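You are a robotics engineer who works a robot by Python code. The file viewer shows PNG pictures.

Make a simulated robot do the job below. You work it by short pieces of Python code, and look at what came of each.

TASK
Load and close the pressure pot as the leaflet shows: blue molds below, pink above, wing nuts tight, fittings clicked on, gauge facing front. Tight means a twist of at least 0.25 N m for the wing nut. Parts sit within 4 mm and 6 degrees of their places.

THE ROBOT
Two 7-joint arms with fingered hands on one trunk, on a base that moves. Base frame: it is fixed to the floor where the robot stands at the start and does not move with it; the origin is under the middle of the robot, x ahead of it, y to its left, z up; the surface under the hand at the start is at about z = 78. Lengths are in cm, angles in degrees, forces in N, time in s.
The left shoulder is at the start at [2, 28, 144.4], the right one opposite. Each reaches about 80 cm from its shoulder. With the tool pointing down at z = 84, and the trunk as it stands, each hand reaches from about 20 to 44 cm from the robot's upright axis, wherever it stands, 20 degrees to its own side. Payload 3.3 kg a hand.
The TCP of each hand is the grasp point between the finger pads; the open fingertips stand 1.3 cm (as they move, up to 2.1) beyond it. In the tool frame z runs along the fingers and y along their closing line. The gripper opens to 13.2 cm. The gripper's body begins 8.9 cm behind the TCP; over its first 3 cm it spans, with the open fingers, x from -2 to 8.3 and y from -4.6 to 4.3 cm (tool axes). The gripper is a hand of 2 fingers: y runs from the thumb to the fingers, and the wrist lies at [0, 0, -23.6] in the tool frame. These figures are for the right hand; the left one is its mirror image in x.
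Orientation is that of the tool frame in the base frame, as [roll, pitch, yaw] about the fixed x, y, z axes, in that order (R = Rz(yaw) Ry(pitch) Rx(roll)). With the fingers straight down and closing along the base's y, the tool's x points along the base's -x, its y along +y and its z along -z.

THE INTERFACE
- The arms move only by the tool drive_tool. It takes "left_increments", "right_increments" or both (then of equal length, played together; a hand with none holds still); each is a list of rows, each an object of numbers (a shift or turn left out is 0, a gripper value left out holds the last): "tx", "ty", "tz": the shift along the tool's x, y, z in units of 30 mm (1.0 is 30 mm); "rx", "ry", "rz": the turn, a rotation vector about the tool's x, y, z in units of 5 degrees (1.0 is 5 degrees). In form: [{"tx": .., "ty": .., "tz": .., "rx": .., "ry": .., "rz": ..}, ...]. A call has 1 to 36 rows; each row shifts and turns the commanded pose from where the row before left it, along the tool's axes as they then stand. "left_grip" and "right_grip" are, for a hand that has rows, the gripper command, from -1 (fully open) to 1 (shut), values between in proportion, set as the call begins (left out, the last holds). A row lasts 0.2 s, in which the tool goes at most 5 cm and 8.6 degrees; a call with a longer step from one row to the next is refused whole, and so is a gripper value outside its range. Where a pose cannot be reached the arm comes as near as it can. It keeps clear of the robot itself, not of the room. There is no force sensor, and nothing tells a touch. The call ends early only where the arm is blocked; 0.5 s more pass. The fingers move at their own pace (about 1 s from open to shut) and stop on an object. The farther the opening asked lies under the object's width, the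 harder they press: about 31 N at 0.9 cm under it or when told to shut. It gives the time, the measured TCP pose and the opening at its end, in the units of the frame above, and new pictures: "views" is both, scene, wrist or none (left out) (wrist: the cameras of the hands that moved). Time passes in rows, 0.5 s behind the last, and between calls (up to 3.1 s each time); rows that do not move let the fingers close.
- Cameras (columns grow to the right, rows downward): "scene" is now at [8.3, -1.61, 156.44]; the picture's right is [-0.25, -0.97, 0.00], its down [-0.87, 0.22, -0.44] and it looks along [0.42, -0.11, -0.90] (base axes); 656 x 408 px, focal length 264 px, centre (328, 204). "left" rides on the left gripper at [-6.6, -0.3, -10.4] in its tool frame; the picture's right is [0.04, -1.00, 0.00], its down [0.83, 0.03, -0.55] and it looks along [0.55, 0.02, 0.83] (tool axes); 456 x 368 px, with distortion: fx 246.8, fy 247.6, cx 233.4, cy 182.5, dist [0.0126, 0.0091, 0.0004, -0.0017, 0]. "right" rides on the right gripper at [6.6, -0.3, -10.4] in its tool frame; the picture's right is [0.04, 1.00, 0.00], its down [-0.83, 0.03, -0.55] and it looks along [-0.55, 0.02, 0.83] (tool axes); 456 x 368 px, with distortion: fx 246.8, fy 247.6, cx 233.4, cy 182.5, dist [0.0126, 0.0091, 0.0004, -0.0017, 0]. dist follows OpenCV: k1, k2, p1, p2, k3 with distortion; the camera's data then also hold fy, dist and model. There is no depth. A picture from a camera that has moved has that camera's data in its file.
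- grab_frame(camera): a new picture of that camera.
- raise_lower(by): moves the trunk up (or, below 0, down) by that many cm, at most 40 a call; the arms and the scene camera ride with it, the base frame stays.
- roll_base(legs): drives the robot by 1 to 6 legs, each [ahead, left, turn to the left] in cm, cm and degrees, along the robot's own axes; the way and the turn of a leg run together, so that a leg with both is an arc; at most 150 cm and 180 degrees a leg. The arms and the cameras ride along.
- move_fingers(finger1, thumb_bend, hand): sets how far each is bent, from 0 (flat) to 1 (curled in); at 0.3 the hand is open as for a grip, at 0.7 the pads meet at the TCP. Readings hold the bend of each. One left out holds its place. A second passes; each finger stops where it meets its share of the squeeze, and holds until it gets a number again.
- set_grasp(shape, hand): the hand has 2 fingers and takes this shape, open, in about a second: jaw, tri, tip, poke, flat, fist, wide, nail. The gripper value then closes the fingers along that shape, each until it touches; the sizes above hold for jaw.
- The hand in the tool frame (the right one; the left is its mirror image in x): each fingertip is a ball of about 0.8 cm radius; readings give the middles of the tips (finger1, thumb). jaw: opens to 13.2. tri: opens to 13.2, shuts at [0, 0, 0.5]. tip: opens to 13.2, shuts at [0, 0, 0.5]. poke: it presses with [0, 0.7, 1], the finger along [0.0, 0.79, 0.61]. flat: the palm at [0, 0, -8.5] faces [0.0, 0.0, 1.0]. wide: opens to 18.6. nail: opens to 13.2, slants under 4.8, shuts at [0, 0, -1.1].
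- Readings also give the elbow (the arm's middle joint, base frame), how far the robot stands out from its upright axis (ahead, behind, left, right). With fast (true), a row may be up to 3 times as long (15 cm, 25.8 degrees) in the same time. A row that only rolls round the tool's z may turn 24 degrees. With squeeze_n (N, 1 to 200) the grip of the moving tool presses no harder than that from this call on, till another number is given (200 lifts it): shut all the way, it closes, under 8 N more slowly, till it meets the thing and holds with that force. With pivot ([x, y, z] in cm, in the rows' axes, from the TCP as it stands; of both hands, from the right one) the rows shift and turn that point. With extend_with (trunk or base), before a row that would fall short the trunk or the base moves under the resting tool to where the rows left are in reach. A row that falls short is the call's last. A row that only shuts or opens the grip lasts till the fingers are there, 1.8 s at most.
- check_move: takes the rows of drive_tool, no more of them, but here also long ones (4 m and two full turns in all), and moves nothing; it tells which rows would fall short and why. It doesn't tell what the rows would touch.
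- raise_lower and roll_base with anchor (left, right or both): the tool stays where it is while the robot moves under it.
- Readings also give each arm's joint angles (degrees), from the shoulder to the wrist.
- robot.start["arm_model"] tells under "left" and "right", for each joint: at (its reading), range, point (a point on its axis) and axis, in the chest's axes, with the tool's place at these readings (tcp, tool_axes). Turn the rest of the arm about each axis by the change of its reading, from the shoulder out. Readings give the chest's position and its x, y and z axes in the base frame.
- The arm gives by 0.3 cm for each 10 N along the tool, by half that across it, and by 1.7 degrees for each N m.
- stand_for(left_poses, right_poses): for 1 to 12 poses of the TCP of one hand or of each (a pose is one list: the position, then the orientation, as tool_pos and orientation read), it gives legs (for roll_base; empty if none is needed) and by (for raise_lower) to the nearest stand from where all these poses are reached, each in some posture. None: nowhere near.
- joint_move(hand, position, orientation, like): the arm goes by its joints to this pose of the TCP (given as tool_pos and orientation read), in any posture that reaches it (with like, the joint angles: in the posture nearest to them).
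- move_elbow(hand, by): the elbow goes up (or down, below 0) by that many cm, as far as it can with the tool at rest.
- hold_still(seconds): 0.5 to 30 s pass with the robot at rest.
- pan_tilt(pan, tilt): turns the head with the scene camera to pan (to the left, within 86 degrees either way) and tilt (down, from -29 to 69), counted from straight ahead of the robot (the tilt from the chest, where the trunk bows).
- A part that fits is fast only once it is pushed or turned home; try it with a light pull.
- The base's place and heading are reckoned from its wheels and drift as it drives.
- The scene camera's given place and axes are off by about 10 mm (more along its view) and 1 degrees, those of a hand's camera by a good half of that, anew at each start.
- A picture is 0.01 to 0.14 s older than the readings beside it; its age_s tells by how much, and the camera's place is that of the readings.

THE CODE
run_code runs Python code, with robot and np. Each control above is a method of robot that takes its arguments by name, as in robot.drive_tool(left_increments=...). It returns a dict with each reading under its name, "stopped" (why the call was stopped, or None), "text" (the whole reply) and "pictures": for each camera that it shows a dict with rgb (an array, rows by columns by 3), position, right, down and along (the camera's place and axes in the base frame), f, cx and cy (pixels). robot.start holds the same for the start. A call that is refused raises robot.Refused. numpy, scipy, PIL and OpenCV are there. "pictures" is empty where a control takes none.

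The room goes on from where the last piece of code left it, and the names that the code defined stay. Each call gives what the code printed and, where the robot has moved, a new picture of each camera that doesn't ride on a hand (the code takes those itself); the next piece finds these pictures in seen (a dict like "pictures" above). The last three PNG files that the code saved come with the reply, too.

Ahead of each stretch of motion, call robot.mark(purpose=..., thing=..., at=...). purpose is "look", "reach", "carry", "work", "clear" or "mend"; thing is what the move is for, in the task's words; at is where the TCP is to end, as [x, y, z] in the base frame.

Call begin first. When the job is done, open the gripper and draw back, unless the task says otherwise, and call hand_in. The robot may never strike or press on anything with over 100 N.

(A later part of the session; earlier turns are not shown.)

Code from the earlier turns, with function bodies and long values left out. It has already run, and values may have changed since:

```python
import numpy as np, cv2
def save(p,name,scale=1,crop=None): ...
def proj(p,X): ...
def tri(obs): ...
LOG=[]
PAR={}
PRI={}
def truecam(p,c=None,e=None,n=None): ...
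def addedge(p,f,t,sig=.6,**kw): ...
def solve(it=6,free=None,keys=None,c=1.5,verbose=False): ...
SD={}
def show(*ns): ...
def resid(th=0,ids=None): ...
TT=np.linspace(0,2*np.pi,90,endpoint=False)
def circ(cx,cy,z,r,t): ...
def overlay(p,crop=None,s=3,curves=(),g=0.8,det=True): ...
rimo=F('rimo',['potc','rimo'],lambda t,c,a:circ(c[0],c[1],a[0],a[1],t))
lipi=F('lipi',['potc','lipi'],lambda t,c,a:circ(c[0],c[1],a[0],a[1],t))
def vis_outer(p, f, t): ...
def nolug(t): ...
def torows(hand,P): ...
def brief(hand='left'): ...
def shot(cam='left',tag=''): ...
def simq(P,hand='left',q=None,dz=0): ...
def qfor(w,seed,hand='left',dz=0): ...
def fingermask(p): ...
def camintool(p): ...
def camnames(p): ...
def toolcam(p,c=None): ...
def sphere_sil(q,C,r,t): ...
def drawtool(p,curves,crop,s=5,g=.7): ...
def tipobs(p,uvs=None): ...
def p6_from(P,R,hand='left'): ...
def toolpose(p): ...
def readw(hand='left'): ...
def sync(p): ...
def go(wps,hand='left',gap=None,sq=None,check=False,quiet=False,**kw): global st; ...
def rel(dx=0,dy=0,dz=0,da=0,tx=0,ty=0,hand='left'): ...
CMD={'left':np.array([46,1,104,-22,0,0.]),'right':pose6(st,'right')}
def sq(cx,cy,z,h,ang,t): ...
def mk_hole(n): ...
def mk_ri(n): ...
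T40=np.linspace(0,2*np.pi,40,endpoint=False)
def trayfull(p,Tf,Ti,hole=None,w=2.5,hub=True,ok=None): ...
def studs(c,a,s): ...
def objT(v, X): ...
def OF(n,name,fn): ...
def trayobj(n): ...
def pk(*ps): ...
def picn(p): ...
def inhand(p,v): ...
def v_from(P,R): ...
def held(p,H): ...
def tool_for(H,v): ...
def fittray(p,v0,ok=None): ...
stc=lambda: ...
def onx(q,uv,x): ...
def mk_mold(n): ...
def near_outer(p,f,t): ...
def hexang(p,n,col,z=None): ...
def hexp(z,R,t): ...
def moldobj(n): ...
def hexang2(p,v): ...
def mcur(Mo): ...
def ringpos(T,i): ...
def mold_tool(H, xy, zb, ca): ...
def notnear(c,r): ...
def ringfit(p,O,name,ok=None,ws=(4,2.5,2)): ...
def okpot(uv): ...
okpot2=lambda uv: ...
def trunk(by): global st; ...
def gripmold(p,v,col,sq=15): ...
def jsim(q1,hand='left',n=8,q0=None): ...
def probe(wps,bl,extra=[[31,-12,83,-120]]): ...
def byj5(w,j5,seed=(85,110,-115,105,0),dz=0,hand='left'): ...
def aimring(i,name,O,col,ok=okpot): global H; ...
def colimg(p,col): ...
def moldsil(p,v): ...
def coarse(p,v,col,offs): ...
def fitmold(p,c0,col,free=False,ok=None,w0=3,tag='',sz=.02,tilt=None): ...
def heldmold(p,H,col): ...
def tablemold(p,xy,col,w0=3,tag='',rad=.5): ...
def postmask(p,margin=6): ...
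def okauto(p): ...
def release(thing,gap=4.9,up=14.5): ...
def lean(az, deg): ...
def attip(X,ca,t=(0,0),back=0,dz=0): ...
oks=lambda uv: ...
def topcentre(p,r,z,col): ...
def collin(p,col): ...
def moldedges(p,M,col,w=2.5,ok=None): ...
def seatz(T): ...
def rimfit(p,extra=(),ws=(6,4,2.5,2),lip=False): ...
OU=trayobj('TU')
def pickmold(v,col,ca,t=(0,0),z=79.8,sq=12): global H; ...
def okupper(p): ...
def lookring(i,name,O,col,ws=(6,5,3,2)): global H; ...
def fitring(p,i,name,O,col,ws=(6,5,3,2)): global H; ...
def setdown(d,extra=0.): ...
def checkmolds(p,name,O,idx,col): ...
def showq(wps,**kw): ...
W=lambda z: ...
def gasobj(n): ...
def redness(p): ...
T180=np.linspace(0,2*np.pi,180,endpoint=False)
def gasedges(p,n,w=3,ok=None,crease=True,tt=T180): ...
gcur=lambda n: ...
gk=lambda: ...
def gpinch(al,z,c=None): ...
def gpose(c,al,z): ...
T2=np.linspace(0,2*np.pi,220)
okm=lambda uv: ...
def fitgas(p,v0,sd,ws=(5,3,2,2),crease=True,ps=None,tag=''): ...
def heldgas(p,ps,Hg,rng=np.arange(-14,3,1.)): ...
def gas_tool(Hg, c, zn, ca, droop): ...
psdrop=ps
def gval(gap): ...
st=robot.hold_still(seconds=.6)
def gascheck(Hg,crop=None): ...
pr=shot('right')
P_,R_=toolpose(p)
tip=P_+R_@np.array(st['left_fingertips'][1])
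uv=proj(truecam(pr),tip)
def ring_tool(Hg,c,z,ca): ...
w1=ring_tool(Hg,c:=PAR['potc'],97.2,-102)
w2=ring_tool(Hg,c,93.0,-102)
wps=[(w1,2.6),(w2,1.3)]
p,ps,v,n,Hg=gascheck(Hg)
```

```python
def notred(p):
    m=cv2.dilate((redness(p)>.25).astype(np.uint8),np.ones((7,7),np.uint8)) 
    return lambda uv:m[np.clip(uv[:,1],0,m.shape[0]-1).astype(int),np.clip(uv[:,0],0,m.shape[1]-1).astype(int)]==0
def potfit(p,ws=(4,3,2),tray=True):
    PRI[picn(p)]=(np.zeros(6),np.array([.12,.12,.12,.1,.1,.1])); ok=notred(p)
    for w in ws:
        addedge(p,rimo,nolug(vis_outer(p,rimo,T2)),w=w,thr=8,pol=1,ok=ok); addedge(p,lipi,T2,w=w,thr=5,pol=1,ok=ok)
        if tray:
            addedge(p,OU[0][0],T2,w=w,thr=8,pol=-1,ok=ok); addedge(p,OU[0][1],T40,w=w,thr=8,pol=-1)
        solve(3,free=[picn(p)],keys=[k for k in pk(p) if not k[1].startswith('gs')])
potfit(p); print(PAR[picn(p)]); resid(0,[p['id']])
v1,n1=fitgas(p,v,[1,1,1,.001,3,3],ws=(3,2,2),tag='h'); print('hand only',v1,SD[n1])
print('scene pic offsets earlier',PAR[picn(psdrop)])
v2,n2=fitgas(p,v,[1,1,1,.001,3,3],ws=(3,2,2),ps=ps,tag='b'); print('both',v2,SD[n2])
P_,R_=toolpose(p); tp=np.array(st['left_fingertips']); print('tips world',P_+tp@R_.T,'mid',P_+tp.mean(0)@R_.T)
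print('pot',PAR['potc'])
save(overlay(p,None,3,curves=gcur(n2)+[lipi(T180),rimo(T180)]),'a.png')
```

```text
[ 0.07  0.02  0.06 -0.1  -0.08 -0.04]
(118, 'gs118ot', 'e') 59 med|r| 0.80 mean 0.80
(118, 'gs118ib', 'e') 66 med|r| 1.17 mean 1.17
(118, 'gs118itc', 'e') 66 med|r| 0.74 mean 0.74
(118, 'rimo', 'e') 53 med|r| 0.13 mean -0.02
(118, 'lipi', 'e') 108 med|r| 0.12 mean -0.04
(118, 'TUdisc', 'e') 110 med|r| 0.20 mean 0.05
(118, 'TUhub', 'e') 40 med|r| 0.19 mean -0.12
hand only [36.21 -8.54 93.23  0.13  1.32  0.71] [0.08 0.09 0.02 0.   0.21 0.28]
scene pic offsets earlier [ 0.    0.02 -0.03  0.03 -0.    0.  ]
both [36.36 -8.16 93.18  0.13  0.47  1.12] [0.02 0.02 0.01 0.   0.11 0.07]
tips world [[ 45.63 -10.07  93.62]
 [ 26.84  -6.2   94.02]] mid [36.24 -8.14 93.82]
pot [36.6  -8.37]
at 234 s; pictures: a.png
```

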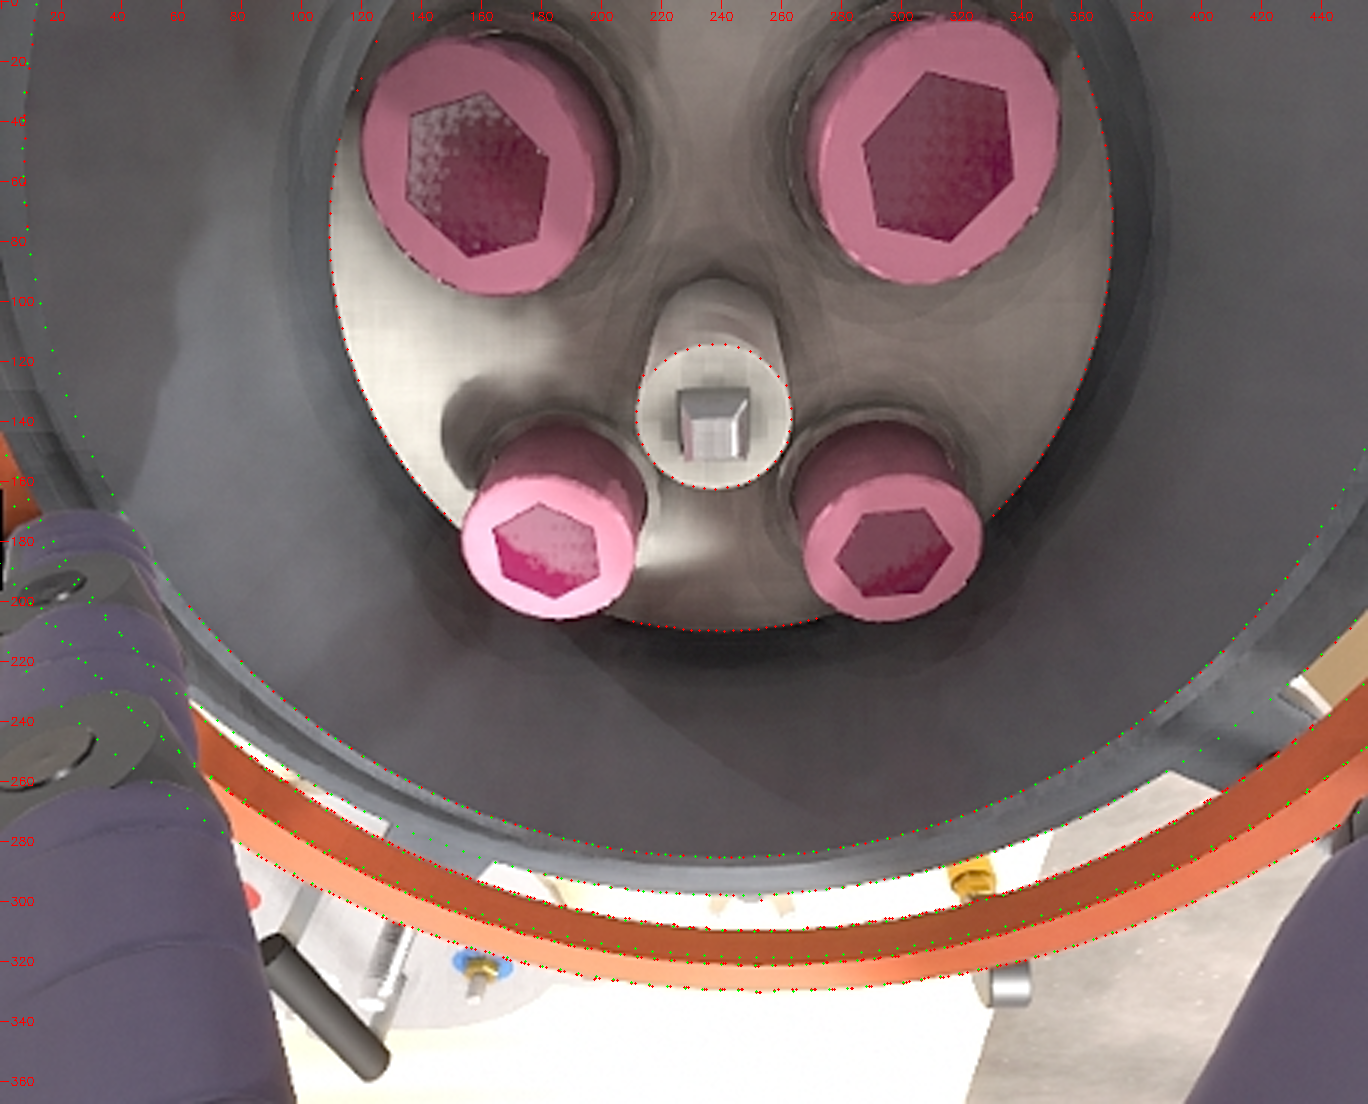

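```python
sync(p)
go([(rel(.27,-.21,-.95,0,-.4,-.9),.4)])
def gaspot(Hg):
    p=shot(); ps=shot('scene'); potfit(p); v0=held(p,Hg)
    v1,n1=fitgas(p,v0,[1,1,1,.001,3,3],ws=(5,3,2,2),tag='h'); print('hand only',v1,SD[n1])
    v2,n2=fitgas(p,v0,[1,1,1,.001,3,3],ws=(5,3,2,2),ps=ps,tag='b'); print('both',v2,'offset',v2[:2]-PAR['potc'])
    P_,R_=toolpose(p); tp=np.array(st['left_fingertips']); print('tips world',P_+tp@R_.T,'mid',P_+tp.mean(0)@R_.T,'pic',PAR[picn(p)])
    c=proj(truecam(ps),v2[:3])
    save(overlay(p,(0,130,456,368),3,curves=gcur(n2)+[lipi(T180)]),'a.png'); save(overlay(ps,(c[0]-60,c[1]-55,c[0]+60,c[1]+55),9,curves=gcur(n2)[1:2]+[rimo(TT),lipi(TT)]+stc(),g=.6,det=False),'b.png')
    return p,ps,v2,n2
Hg=inhand(p,v2)
p,ps,v,n=gaspot(Hg)
```

```text
sync: seen-cmd [-0.15  0.27  0.2   0.31  0.16  0.24]  read-cmd [-0.15  0.19  0.18  0.14  0.29  0.16]
t=235.6 left [  36.98   -8.42   91.92 -101.78   -1.18   -2.72] gap 18.35 tips [[0.06, 9.28, -0.42], [0.0, -9.99, -1.4]] q [71.2, 39.2, -124.7, 121.2, -56.9, -37.8, -123.5] elbow [53.43, -8.87, 132.6] chest z 141.67 
   rows 3 read-cmd [ 0.02 -0.04 -0.08 -0.07  0.14 -0.12]
hand only [36.61 -8.78 92.22 -0.    0.89 -0.24] [0.09 0.09 0.02 0.   0.22 0.31]
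both [36.71 -8.4  92.18 -0.    0.04  0.  ] offset [ 0.11 -0.03]
tips world [[ 46.03 -10.29  92.8 ]
 [ 27.13  -6.39  92.82]] mid [36.58 -8.34 92.81] pic [ 0.04  0.02  0.09 -0.   -0.03 -0.02]
at 236 s; pictures: scene, a.png, b.png
```

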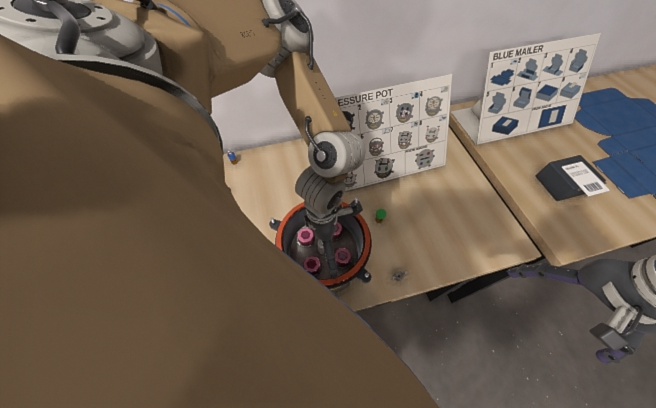

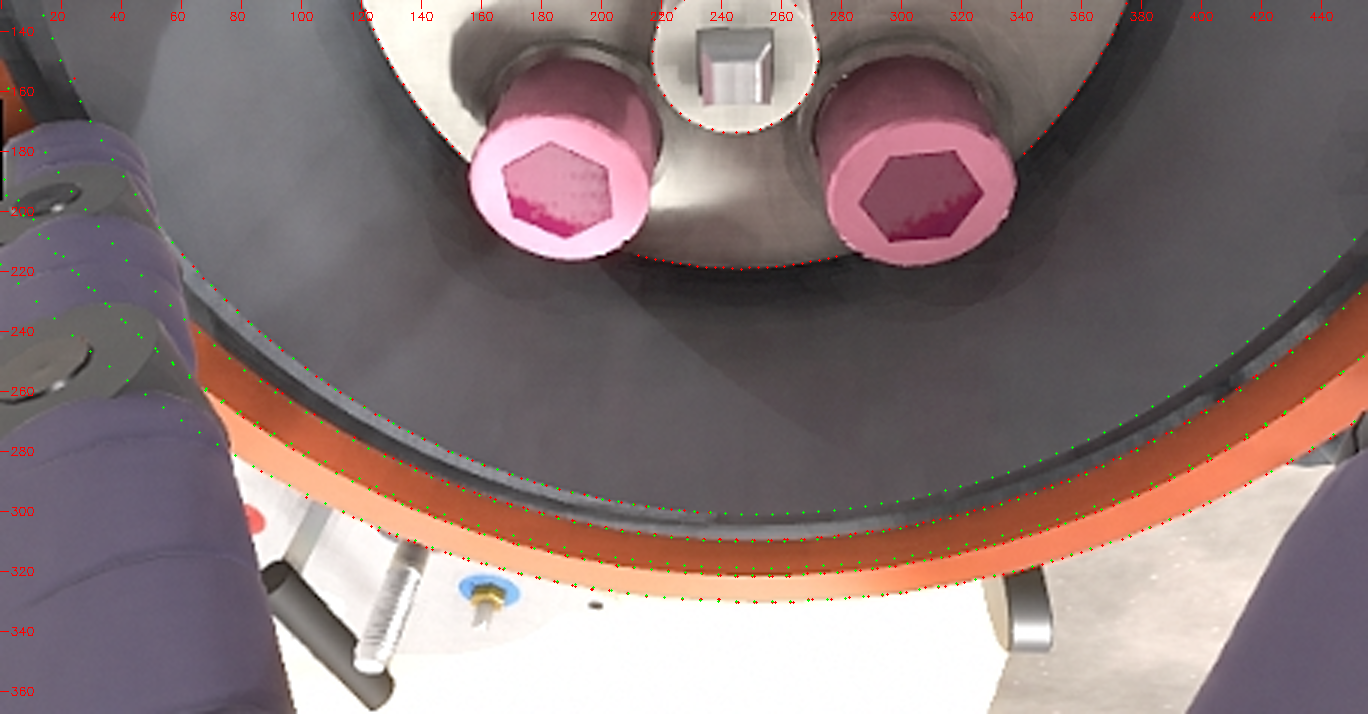

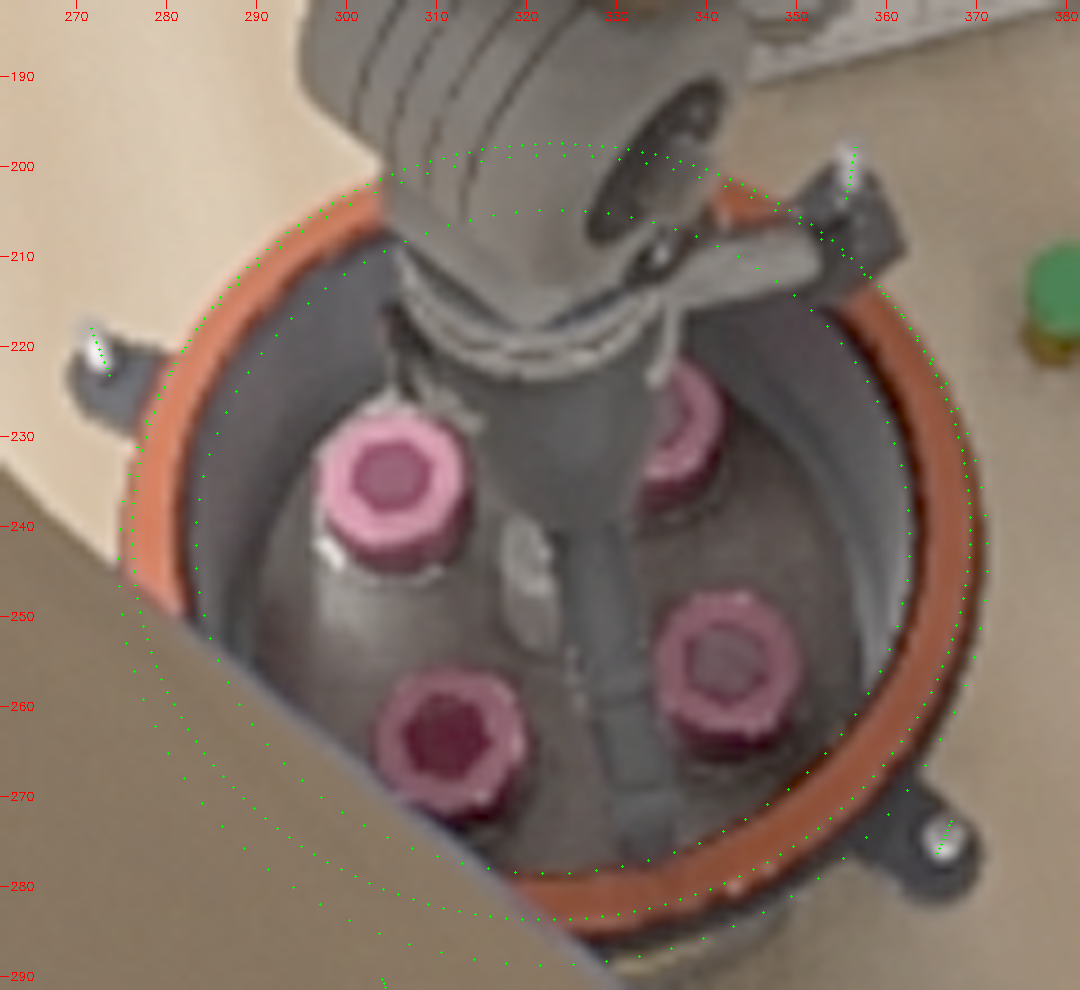

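```python
sync(p); print(st['left_bend'])
go([(rel(-.03,.02,-.15),.3)])
print(st['left_bend'])
p,ps,v,n=gaspot(inhand(p,v))
```

```text
sync: seen-cmd [ 0.03 -0.01 -0.07 -0.13  0.03 -0.04]  read-cmd [ 0.02 -0.04 -0.08 -0.07  0.14 -0.12]
[0.1, 0.0]
t=236.4 left [  36.83   -8.44   91.61 -101.88   -1.26   -2.6 ] gap 18.54 tips [[-0.01, 9.43, -0.53], [-0.04, -9.85, -1.36]] q [71.0, 39.1, -124.7, 120.8, -56.6, -37.8, -123.8] elbow [53.35, -9.29, 132.31] chest z 141.67 
   rows 1 read-cmd [-0.13 -0.07 -0.16 -0.03  0.02  0.04]
[0.1, 0.0]
hand only [36.58 -8.8  92.06 -0.03  0.66 -0.85] [0.09 0.09 0.02 0.   0.22 0.3 ]
both [36.75 -8.45 92.02 -0.03 -0.15 -0.41] offset [ 0.15 -0.08]
tips world [[ 46.08 -10.4   92.76]
 [ 27.18  -6.47  92.65]] mid [36.63 -8.43 92.7 ] pic [ 0.13  0.08  0.1  -0.04 -0.07 -0.03]
at 236 s; pictures: scene, a.png, b.png
```

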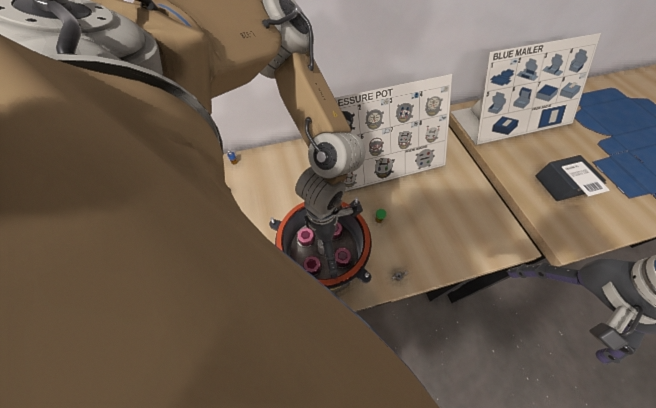

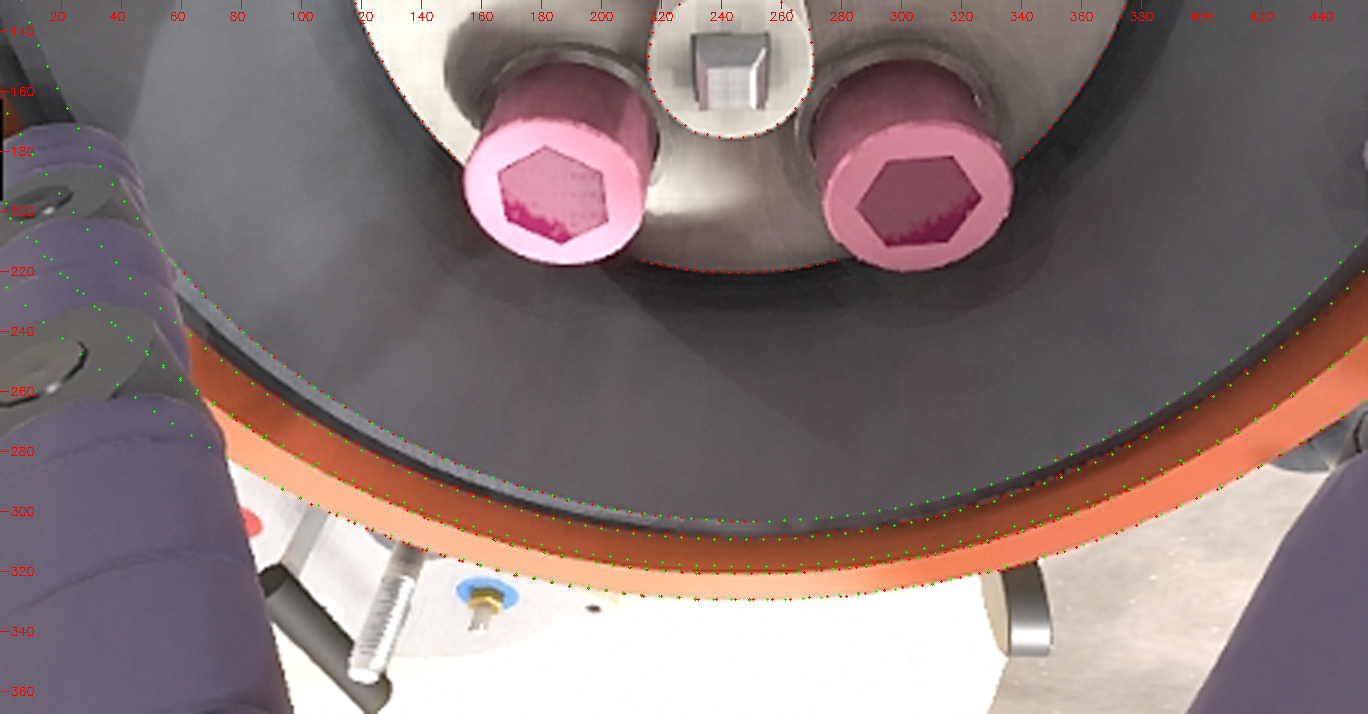

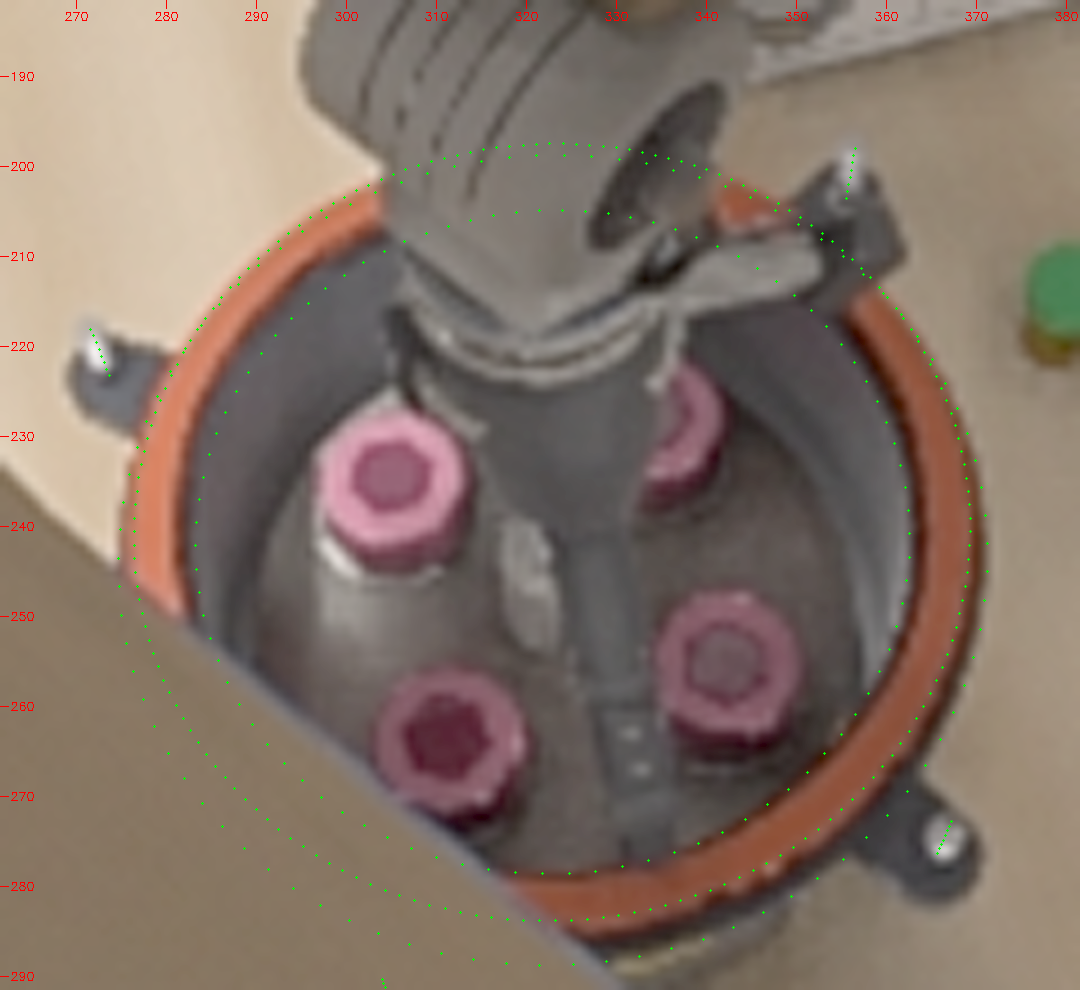

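```python
robot.mark(purpose='clear',thing='red gasket',at=[36.8,-8.4,97.0])
st=robot.move_fingers(finger1=0.22,hand='left'); brief(); print(st['left_bend'])
p,ps,v,n=gaspot(inhand(p,v-[0,0,.5,0,0,0]))
```

```text
t=237.3 left [  36.84   -8.43   91.62 -101.78   -1.18   -2.72] gap 17.11 tips [[0.03, 8.24, 0.18], [0.07, -10.32, -1.58]] q [71.0, 39.1, -124.7, 120.9, -56.7, -37.9, -123.7] elbow [53.5, -9.15, 132.56] chest z 141.67 
[0.22, 0.0]
hand only [35.96 -8.54 91.82 -0.04  0.44 -1.94] [0.09 0.09 0.02 0.   0.23 0.29]
both [36.21 -8.31 91.81 -0.04 -0.17 -1.11] offset [-0.38  0.06]
tips world [[ 44.96 -10.13  91.99]
 [ 26.74  -6.24  92.83]] mid [35.85 -8.19 92.41] pic [ 0.14  0.08  0.11 -0.06 -0.05 -0.02]
at 237 s; pictures: scene, a.png, b.png
```

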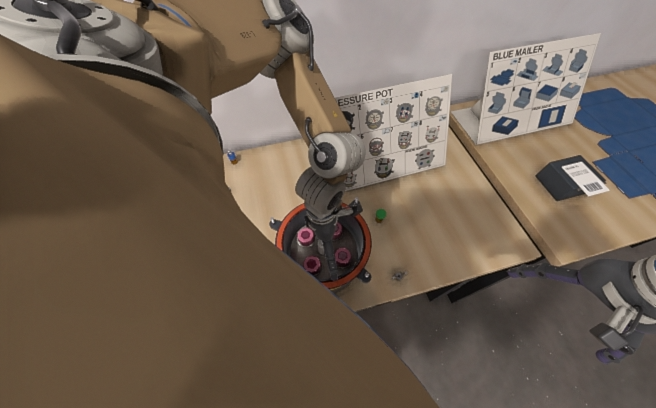

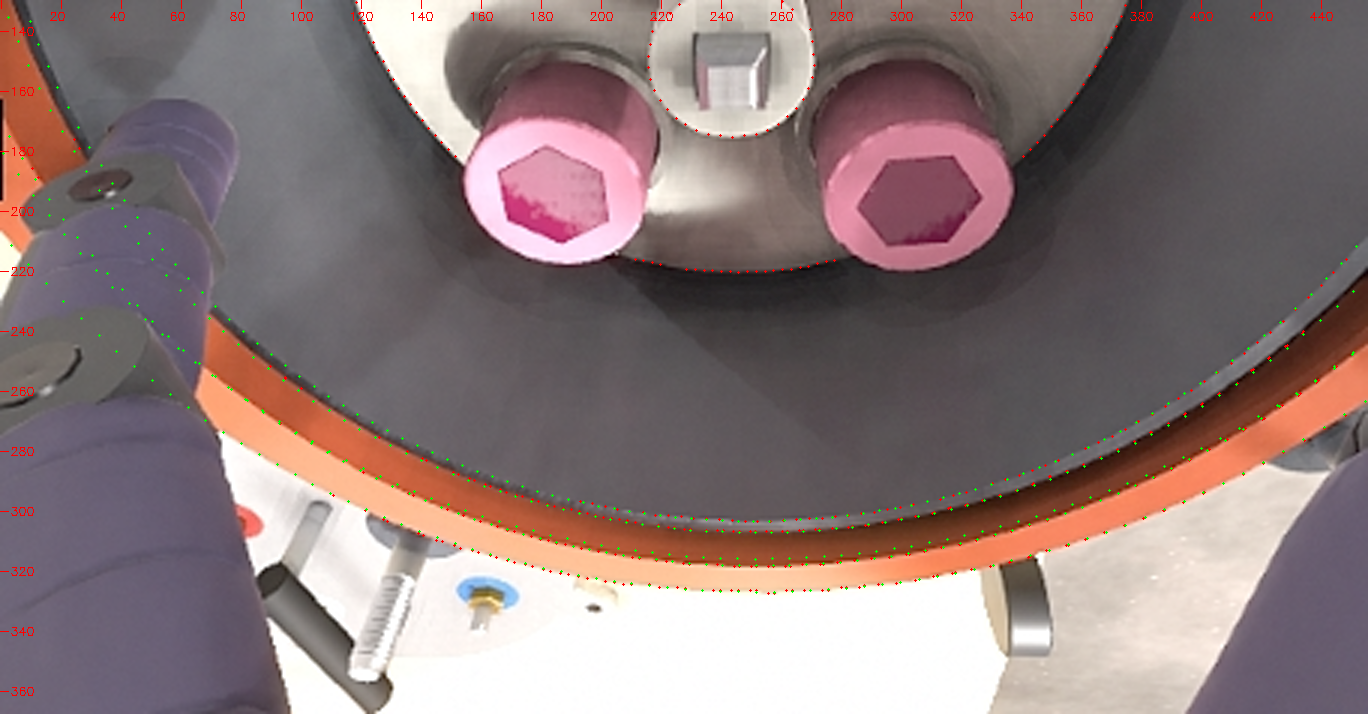

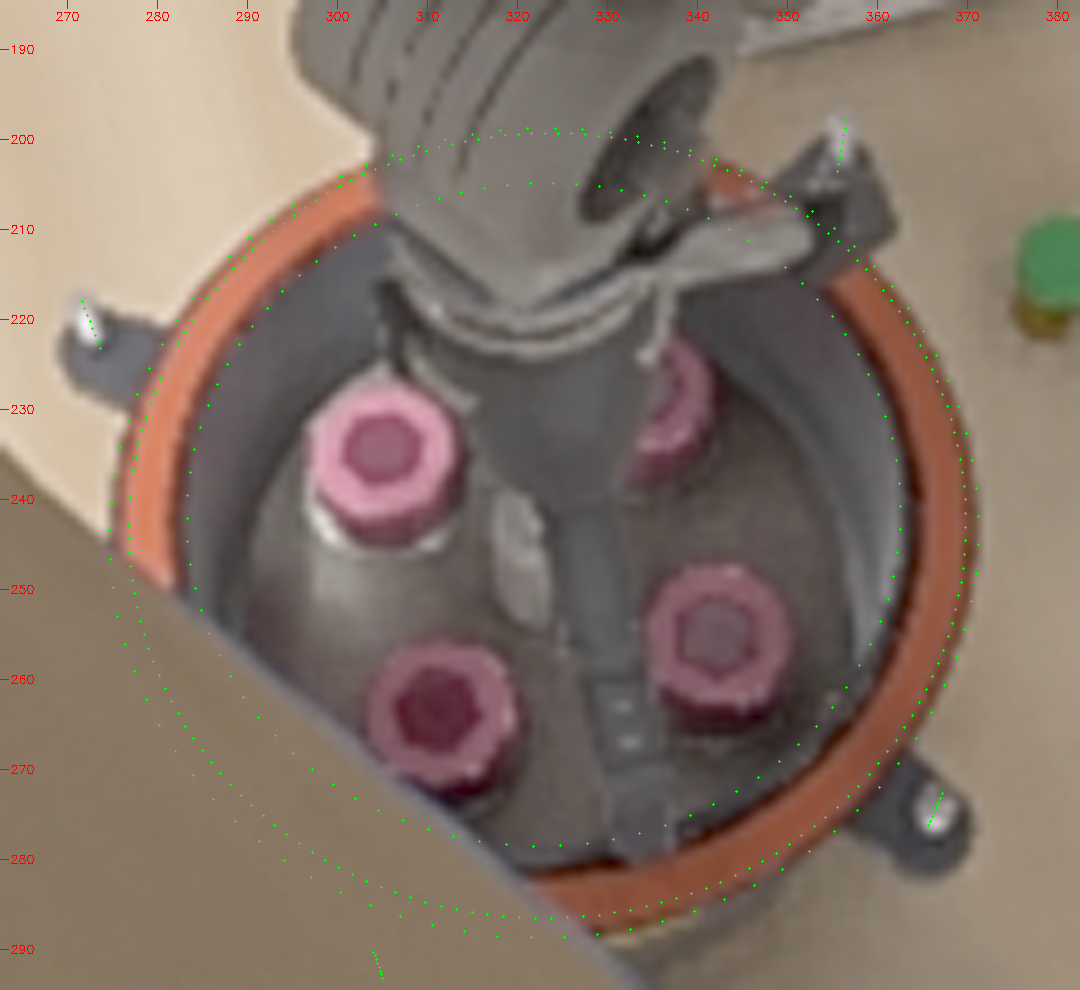

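```python
sync(p)
robot.mark(purpose='work',thing='red gasket',at=[38.0,-8.7,92.3])
e=np.array([np.cos(np.radians(-12)),np.sin(np.radians(-12))])
go([(rel(*(.35*e),.62),.4),(rel(*(1.17*e),.64),.3)],blend=.15)
p,ps,v,n=gaspot(inhand(shot(),np.r_[PAR['potc'],91.45,0,0,0]))
```

```text
sync: seen-cmd [-0.05 -0.02 -0.01 -0.04 -0.    0.  ]  read-cmd [-0.12 -0.06 -0.15  0.07  0.11 -0.08]
t=238.7 left [  38.16   -8.84   92.49 -101.78   -1.18   -2.72] gap 17.02 tips [[-0.02, 8.06, 0.2], [0.07, -10.32, -1.58]] q [72.7, 42.0, -124.6, 121.9, -56.7, -36.6, -125.8] elbow [54.7, -8.19, 133.69] chest z 141.67 
   rows 5 read-cmd [ 0.1  -0.21  0.08  0.1   0.11 -0.08]
hand only [36.54 -8.38 91.52  0.   -0.12 -0.1 ] [0.06 0.04 0.02 0.   0.14 0.22]
both [36.67 -8.46 91.53  0.    0.06  0.39] offset [ 0.07 -0.09]
tips world [[ 45.97 -10.43  92.75]
 [ 27.93  -6.56  93.64]] mid [36.95 -8.49 93.19] pic [ 0.09  0.02  0.2  -0.05  0.05  0.04]
at 239 s; pictures: scene, a.png, b.png
```

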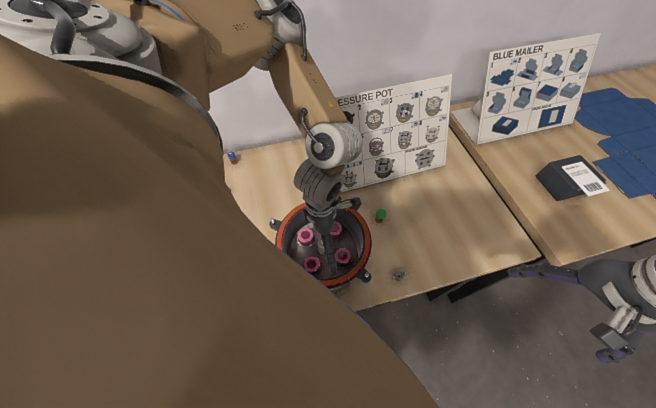

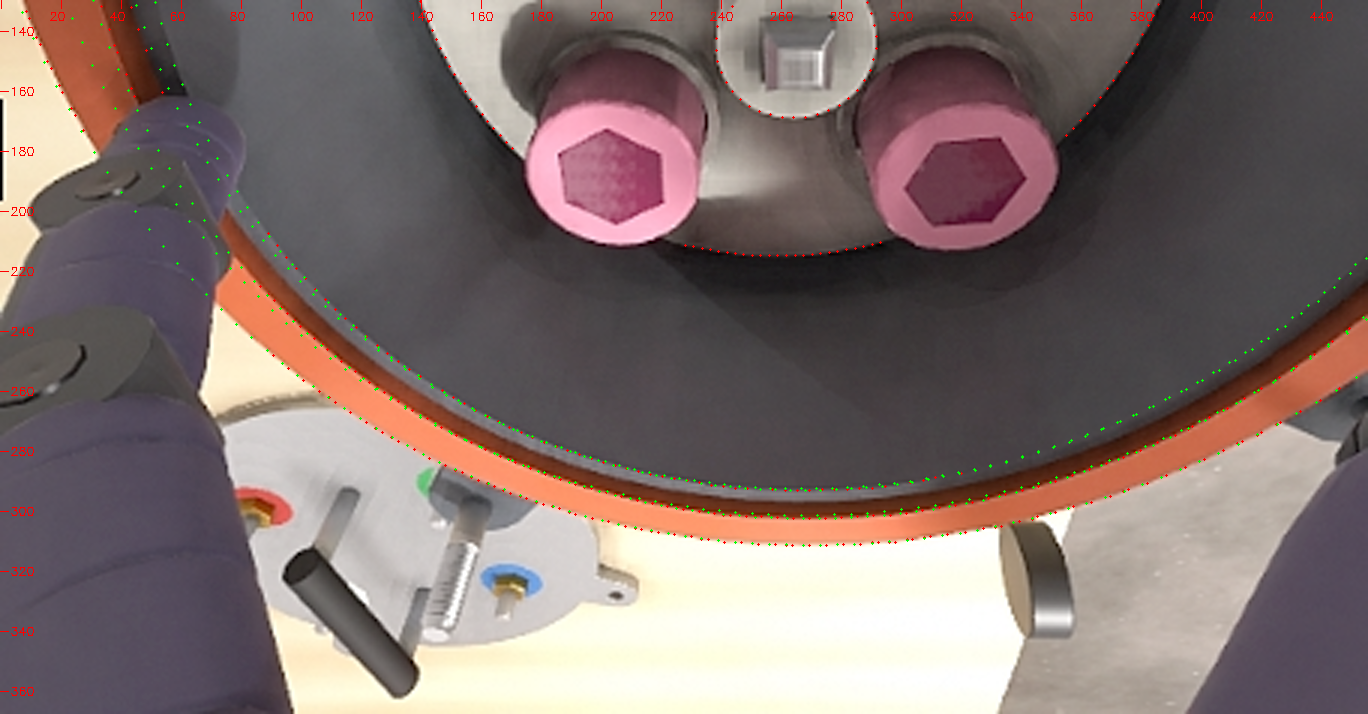

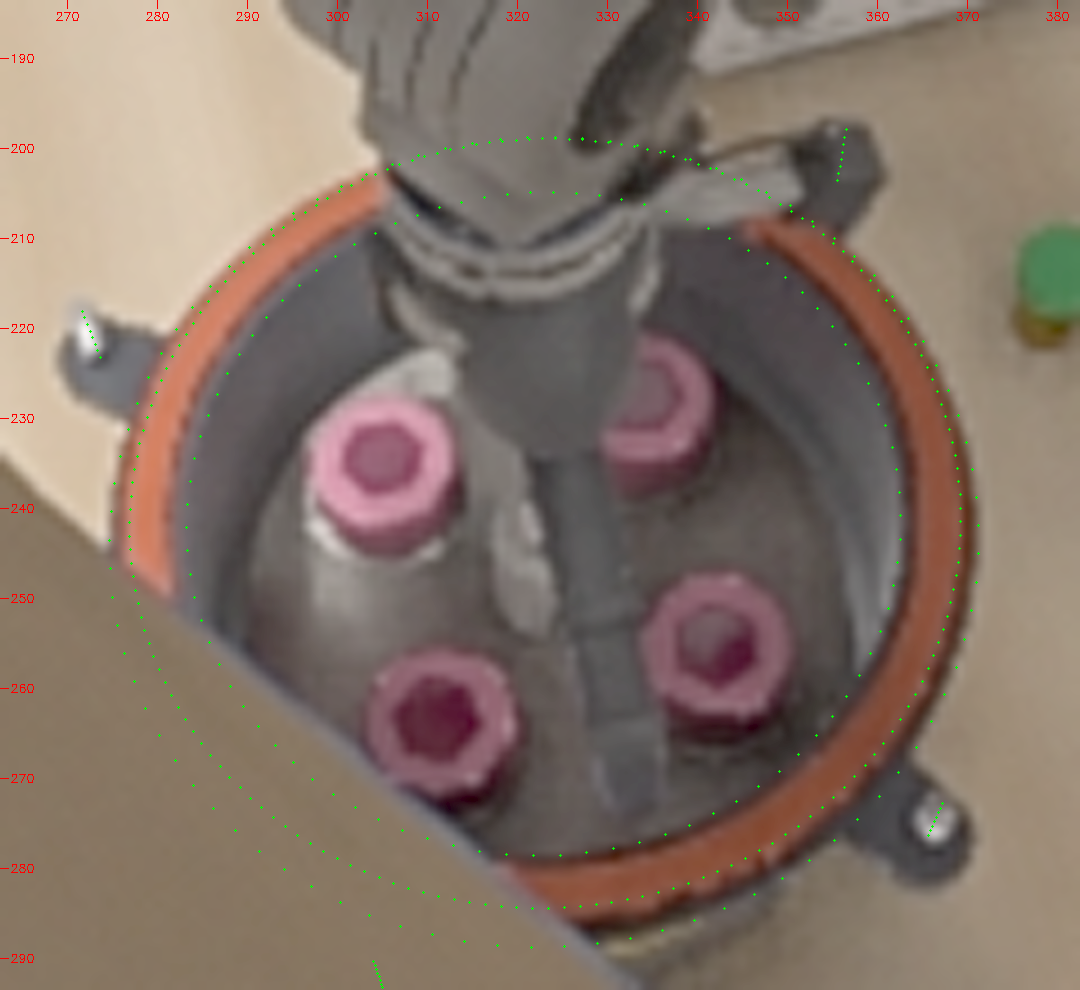

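```python
pgas=p
LC=np.array([66.5,22,78.8]); out=[]
for pp in LOG:
    if pp['cam']!='left' or pp['epoch']<1: continue
    q=truecam(pp); X=circ(*LC,12,TT); dep=(X-q['position'])@q['along']; uv=proj(q,X); Hh,Ww=pp['rgb'].shape[:2]
    ok=(dep>1)&(uv[:,0]>0)&(uv[:,0]<Ww)&(uv[:,1]>0)&(uv[:,1]<Hh)
    if ok.sum()>25: out.append((pp['id'],ok.sum(),round(float(np.linalg.norm(LC-q['position'])),0),np.round(q['position'])))
for o in out: print(o)
show('lid')
```

```text
(4, np.int64(90), 66.0, array([ 35., -18., 121.]))
(8, np.int64(52), 39.0, array([40., 43., 98.]))
(9, np.int64(42), 36.0, array([40., 43., 92.]))
(10, np.int64(41), 36.0, array([40., 43., 92.]))
(11, np.int64(54), 39.0, array([40., 43., 99.]))
(20, np.int64(79), 46.0, array([ 77.,  41., 120.]))
(21, np.int64(42), 29.0, array([77., 41., 98.]))
(23, np.int64(30), 25.0, array([77., 42., 90.]))
(24, np.int64(30), 25.0, array([77., 42., 90.]))
(25, np.int64(41), 45.0, array([37., -9., 93.]))
(26, np.int64(33), 45.0, array([37., -9., 92.]))
(27, np.int64(31), 45.0, array([37., -9., 92.]))
(28, np.int64(37), 45.0, array([37., -9., 93.]))
(29, np.int64(33), 45.0, array([37., -9., 92.]))
(30, np.int64(90), 51.0, array([ 37.,  -9., 106.]))
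(31, np.int64(31), 26.0, array([86., 21., 96.]))
(69, np.int64(85), 32.0, array([79., 46., 95.]))
(70, np.int64(32), 29.0, array([80., 46., 89.]))
(71, np.int64(32), 29.0, array([80., 46., 89.]))
(72, np.int64(32), 29.0, array([80., 46., 89.]))
(76, np.int64(58), 32.0, array([66., 49., 95.]))
(77, np.int64(33), 29.0, array([66., 49., 90.]))
(78, np.int64(33), 29.0, array([66., 49., 90.]))
(79, np.int64(90), 47.0, array([36., -9., 98.]))
(80, np.int64(71), 47.0, array([37., -9., 96.]))
(81, np.int64(90), 51.0, array([ 37.,  -9., 107.]))
(83, np.int64(90), 59.0, array([ 35., -19., 107.]))
(102, np.int64(90), 50.0, array([ 46., -17., 104.]))
(116, np.int64(67), 75.0, array([ 32., -39., 106.]))
(118, np.int64(90), 53.0, array([ 35., -14., 102.]))
(120, np.int64(90), 53.0, array([ 35., -14., 101.]))
(122, np.int64(90), 53.0, array([ 35., -14., 101.]))
(124, np.int64(90), 53.0, array([ 35., -14., 101.]))
(126, np.int64(90), 53.0, array([ 36., -15., 102.]))
(127, np.int64(90), 53.0, array([ 36., -14., 102.]))
lidFR        [53.58 15.6  78.75] +- [0.05 0.06 0.08]
lidFL        [54.17 30.14 78.82] +- [0.08 0.22 0.25]
lidBR        [72.89 10.71 78.88] +- [0.24 0.15 0.28]
at 239 s; pictures: none, as the robot has not moved
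```

```python
def lidcrop(i,s=None,curves=(),det=False,R=16.5,g=.9):
    pp=LOG[i]; q=truecam(pp); X=np.r_[circ(*LC,R,TT),circ(LC[0],LC[1],84,6,TT)]; X=X[((X-q['position'])@q['along'])>1]; uv=proj(q,X)
    c=(max(0,uv[:,0].min()),max(0,uv[:,1].min()),min(456,uv[:,0].max()),min(368,uv[:,1].max())); s=s or int(min(1300/(c[2]-c[0]),1000/(c[3]-c[1])))
    return overlay(pp,c,s,curves=curves,g=g,det=det)
save(lidcrop(20),'a.png'); save(lidcrop(81),'b.png'); save(lidcrop(102),'c.png')
```

```text
at 239 s; pictures: a.png, b.png, c.png
```

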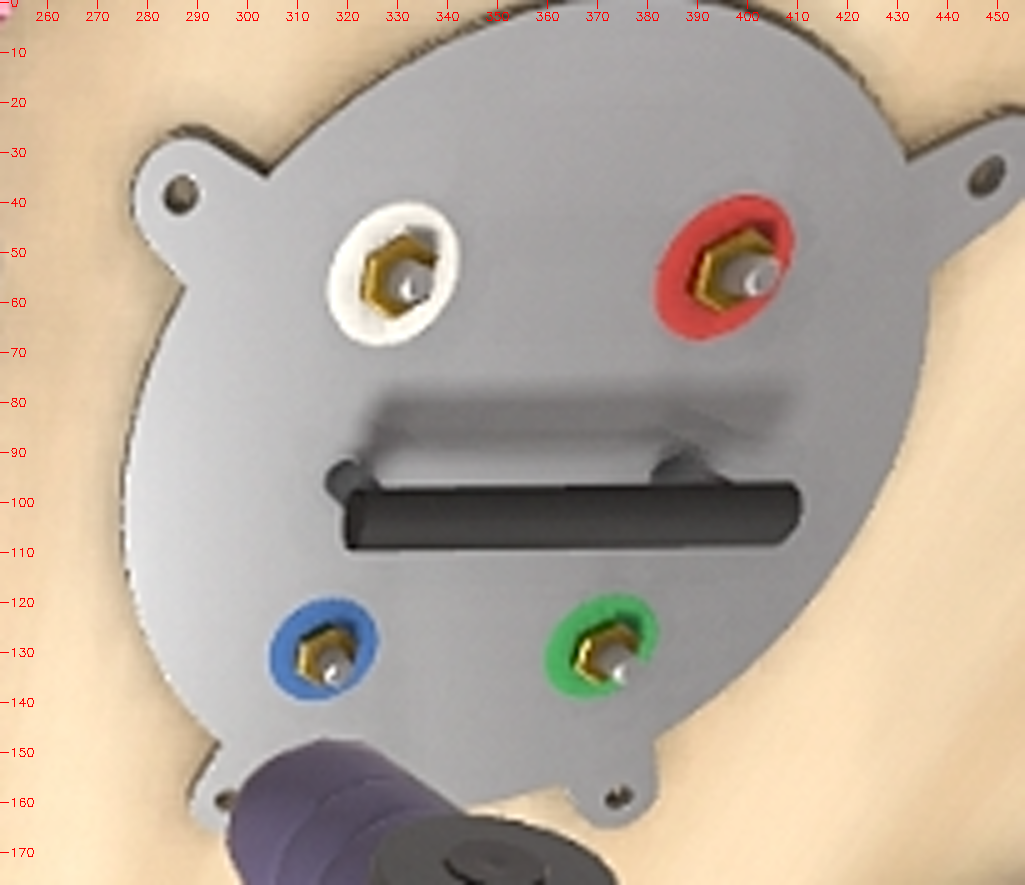

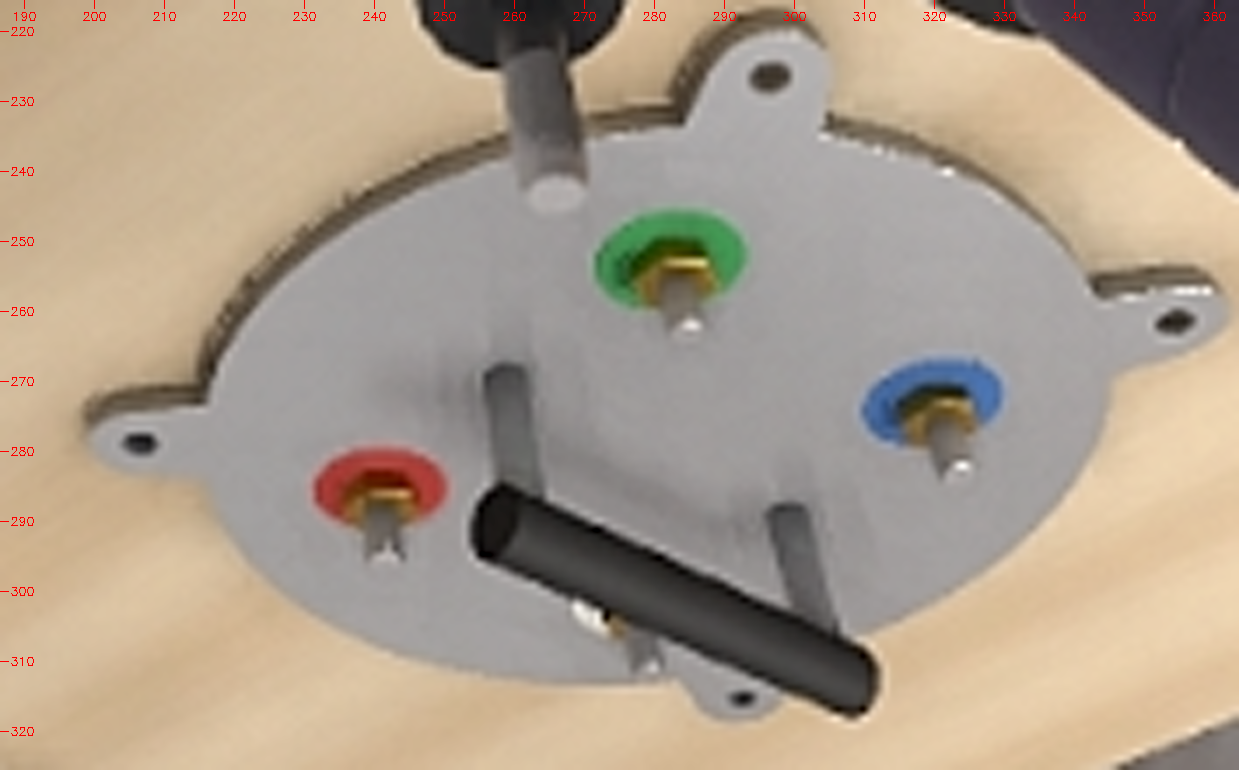

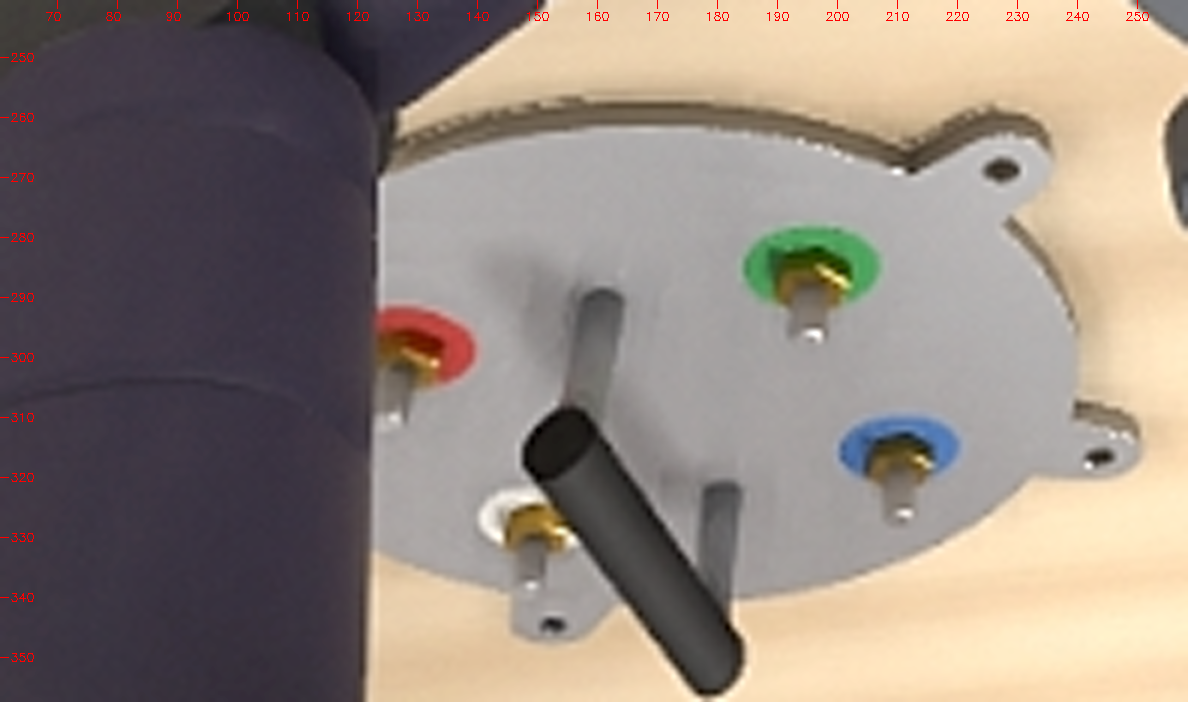

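```python
L20,L81,L102=LOG[20],LOG[81],LOG[102]
T3=lambda obs:tri([(truecam(a),b) for a,b in obs])
for nm,obs in dict(FR=[(L20,(374.3,159)),(L81,(296.5,226.5)),(L102,(227.3,268.7))],BL=[(L20,(286.5,38.3)),(L81,(292.5,315.3)),(L102,(152.7,344.7))],BR=[(L20,(447.7,34.5)),(L81,(206.5,279))],FL=[(L81,(354.3,261.5)),(L102,(243.6,316.7)),(L20,(296,160))],
   green=[(L20,(371,129)),(L81,(282.2,252.5)),(L102,(195.7,285))],blue=[(L20,(315.3,129.3)),(L81,(319.7,273)),(L102,(210.3,315))],red=[(L20,(395.5,53)),(L81,(240.7,285.3))],white=[(L20,(329.3,54.3)),(L102,(149.3,327))],
   gtop=[(L20,(374.3,133.3)),(L81,(285,261.7)),(L102,(195.7,296))],btop=[(L20,(317.3,134.5)),(L81,(323.5,282.2)),(L102,(210.7,326))],rtop=[(L20,(402.5,55.3)),(L81,(241.5,294.7))],wtop=[(L20,(333,57)),(L81,(279,311)),(L102,(149,337.5))],
   barR=[(L81,(257.3,290.2)),(L102,(154,314.6)),(L20,(407,102.3))],barL=[(L20,(321.5,103.3)),(L81,(308.7,312.7)),(L102,(179,351))]).items():
    X,e=T3(obs); print(nm,X,np.round(np.abs(e).max(),1)); globals()['X_'+nm]=X
```

```text
FR [53.6  15.54 78.63] 0.9
BL [74.03 33.39 78.61] 0.7
BR [73.09 10.81 78.68] 0.7
FL [54.19 30.18 78.64] 0.8
green [59.59 17.73 78.66] 1.0
blue [60.03 27.39 78.61] 1.0
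red [71.21 17.33 78.71] 0.9
white [71.78 26.82 78.65] 0.7
gtop [59.58 17.98 80.45] 0.7
btop [59.94 27.52 80.51] 0.7
rtop [71.15 17.38 80.64] 0.9
wtop [71.55 26.98 80.56] 0.7
barR [65.31 16.2  83.16] 0.9
barL [65.9  28.51 83.07] 1.4
at 239 s; pictures: none, as the robot has not moved
```

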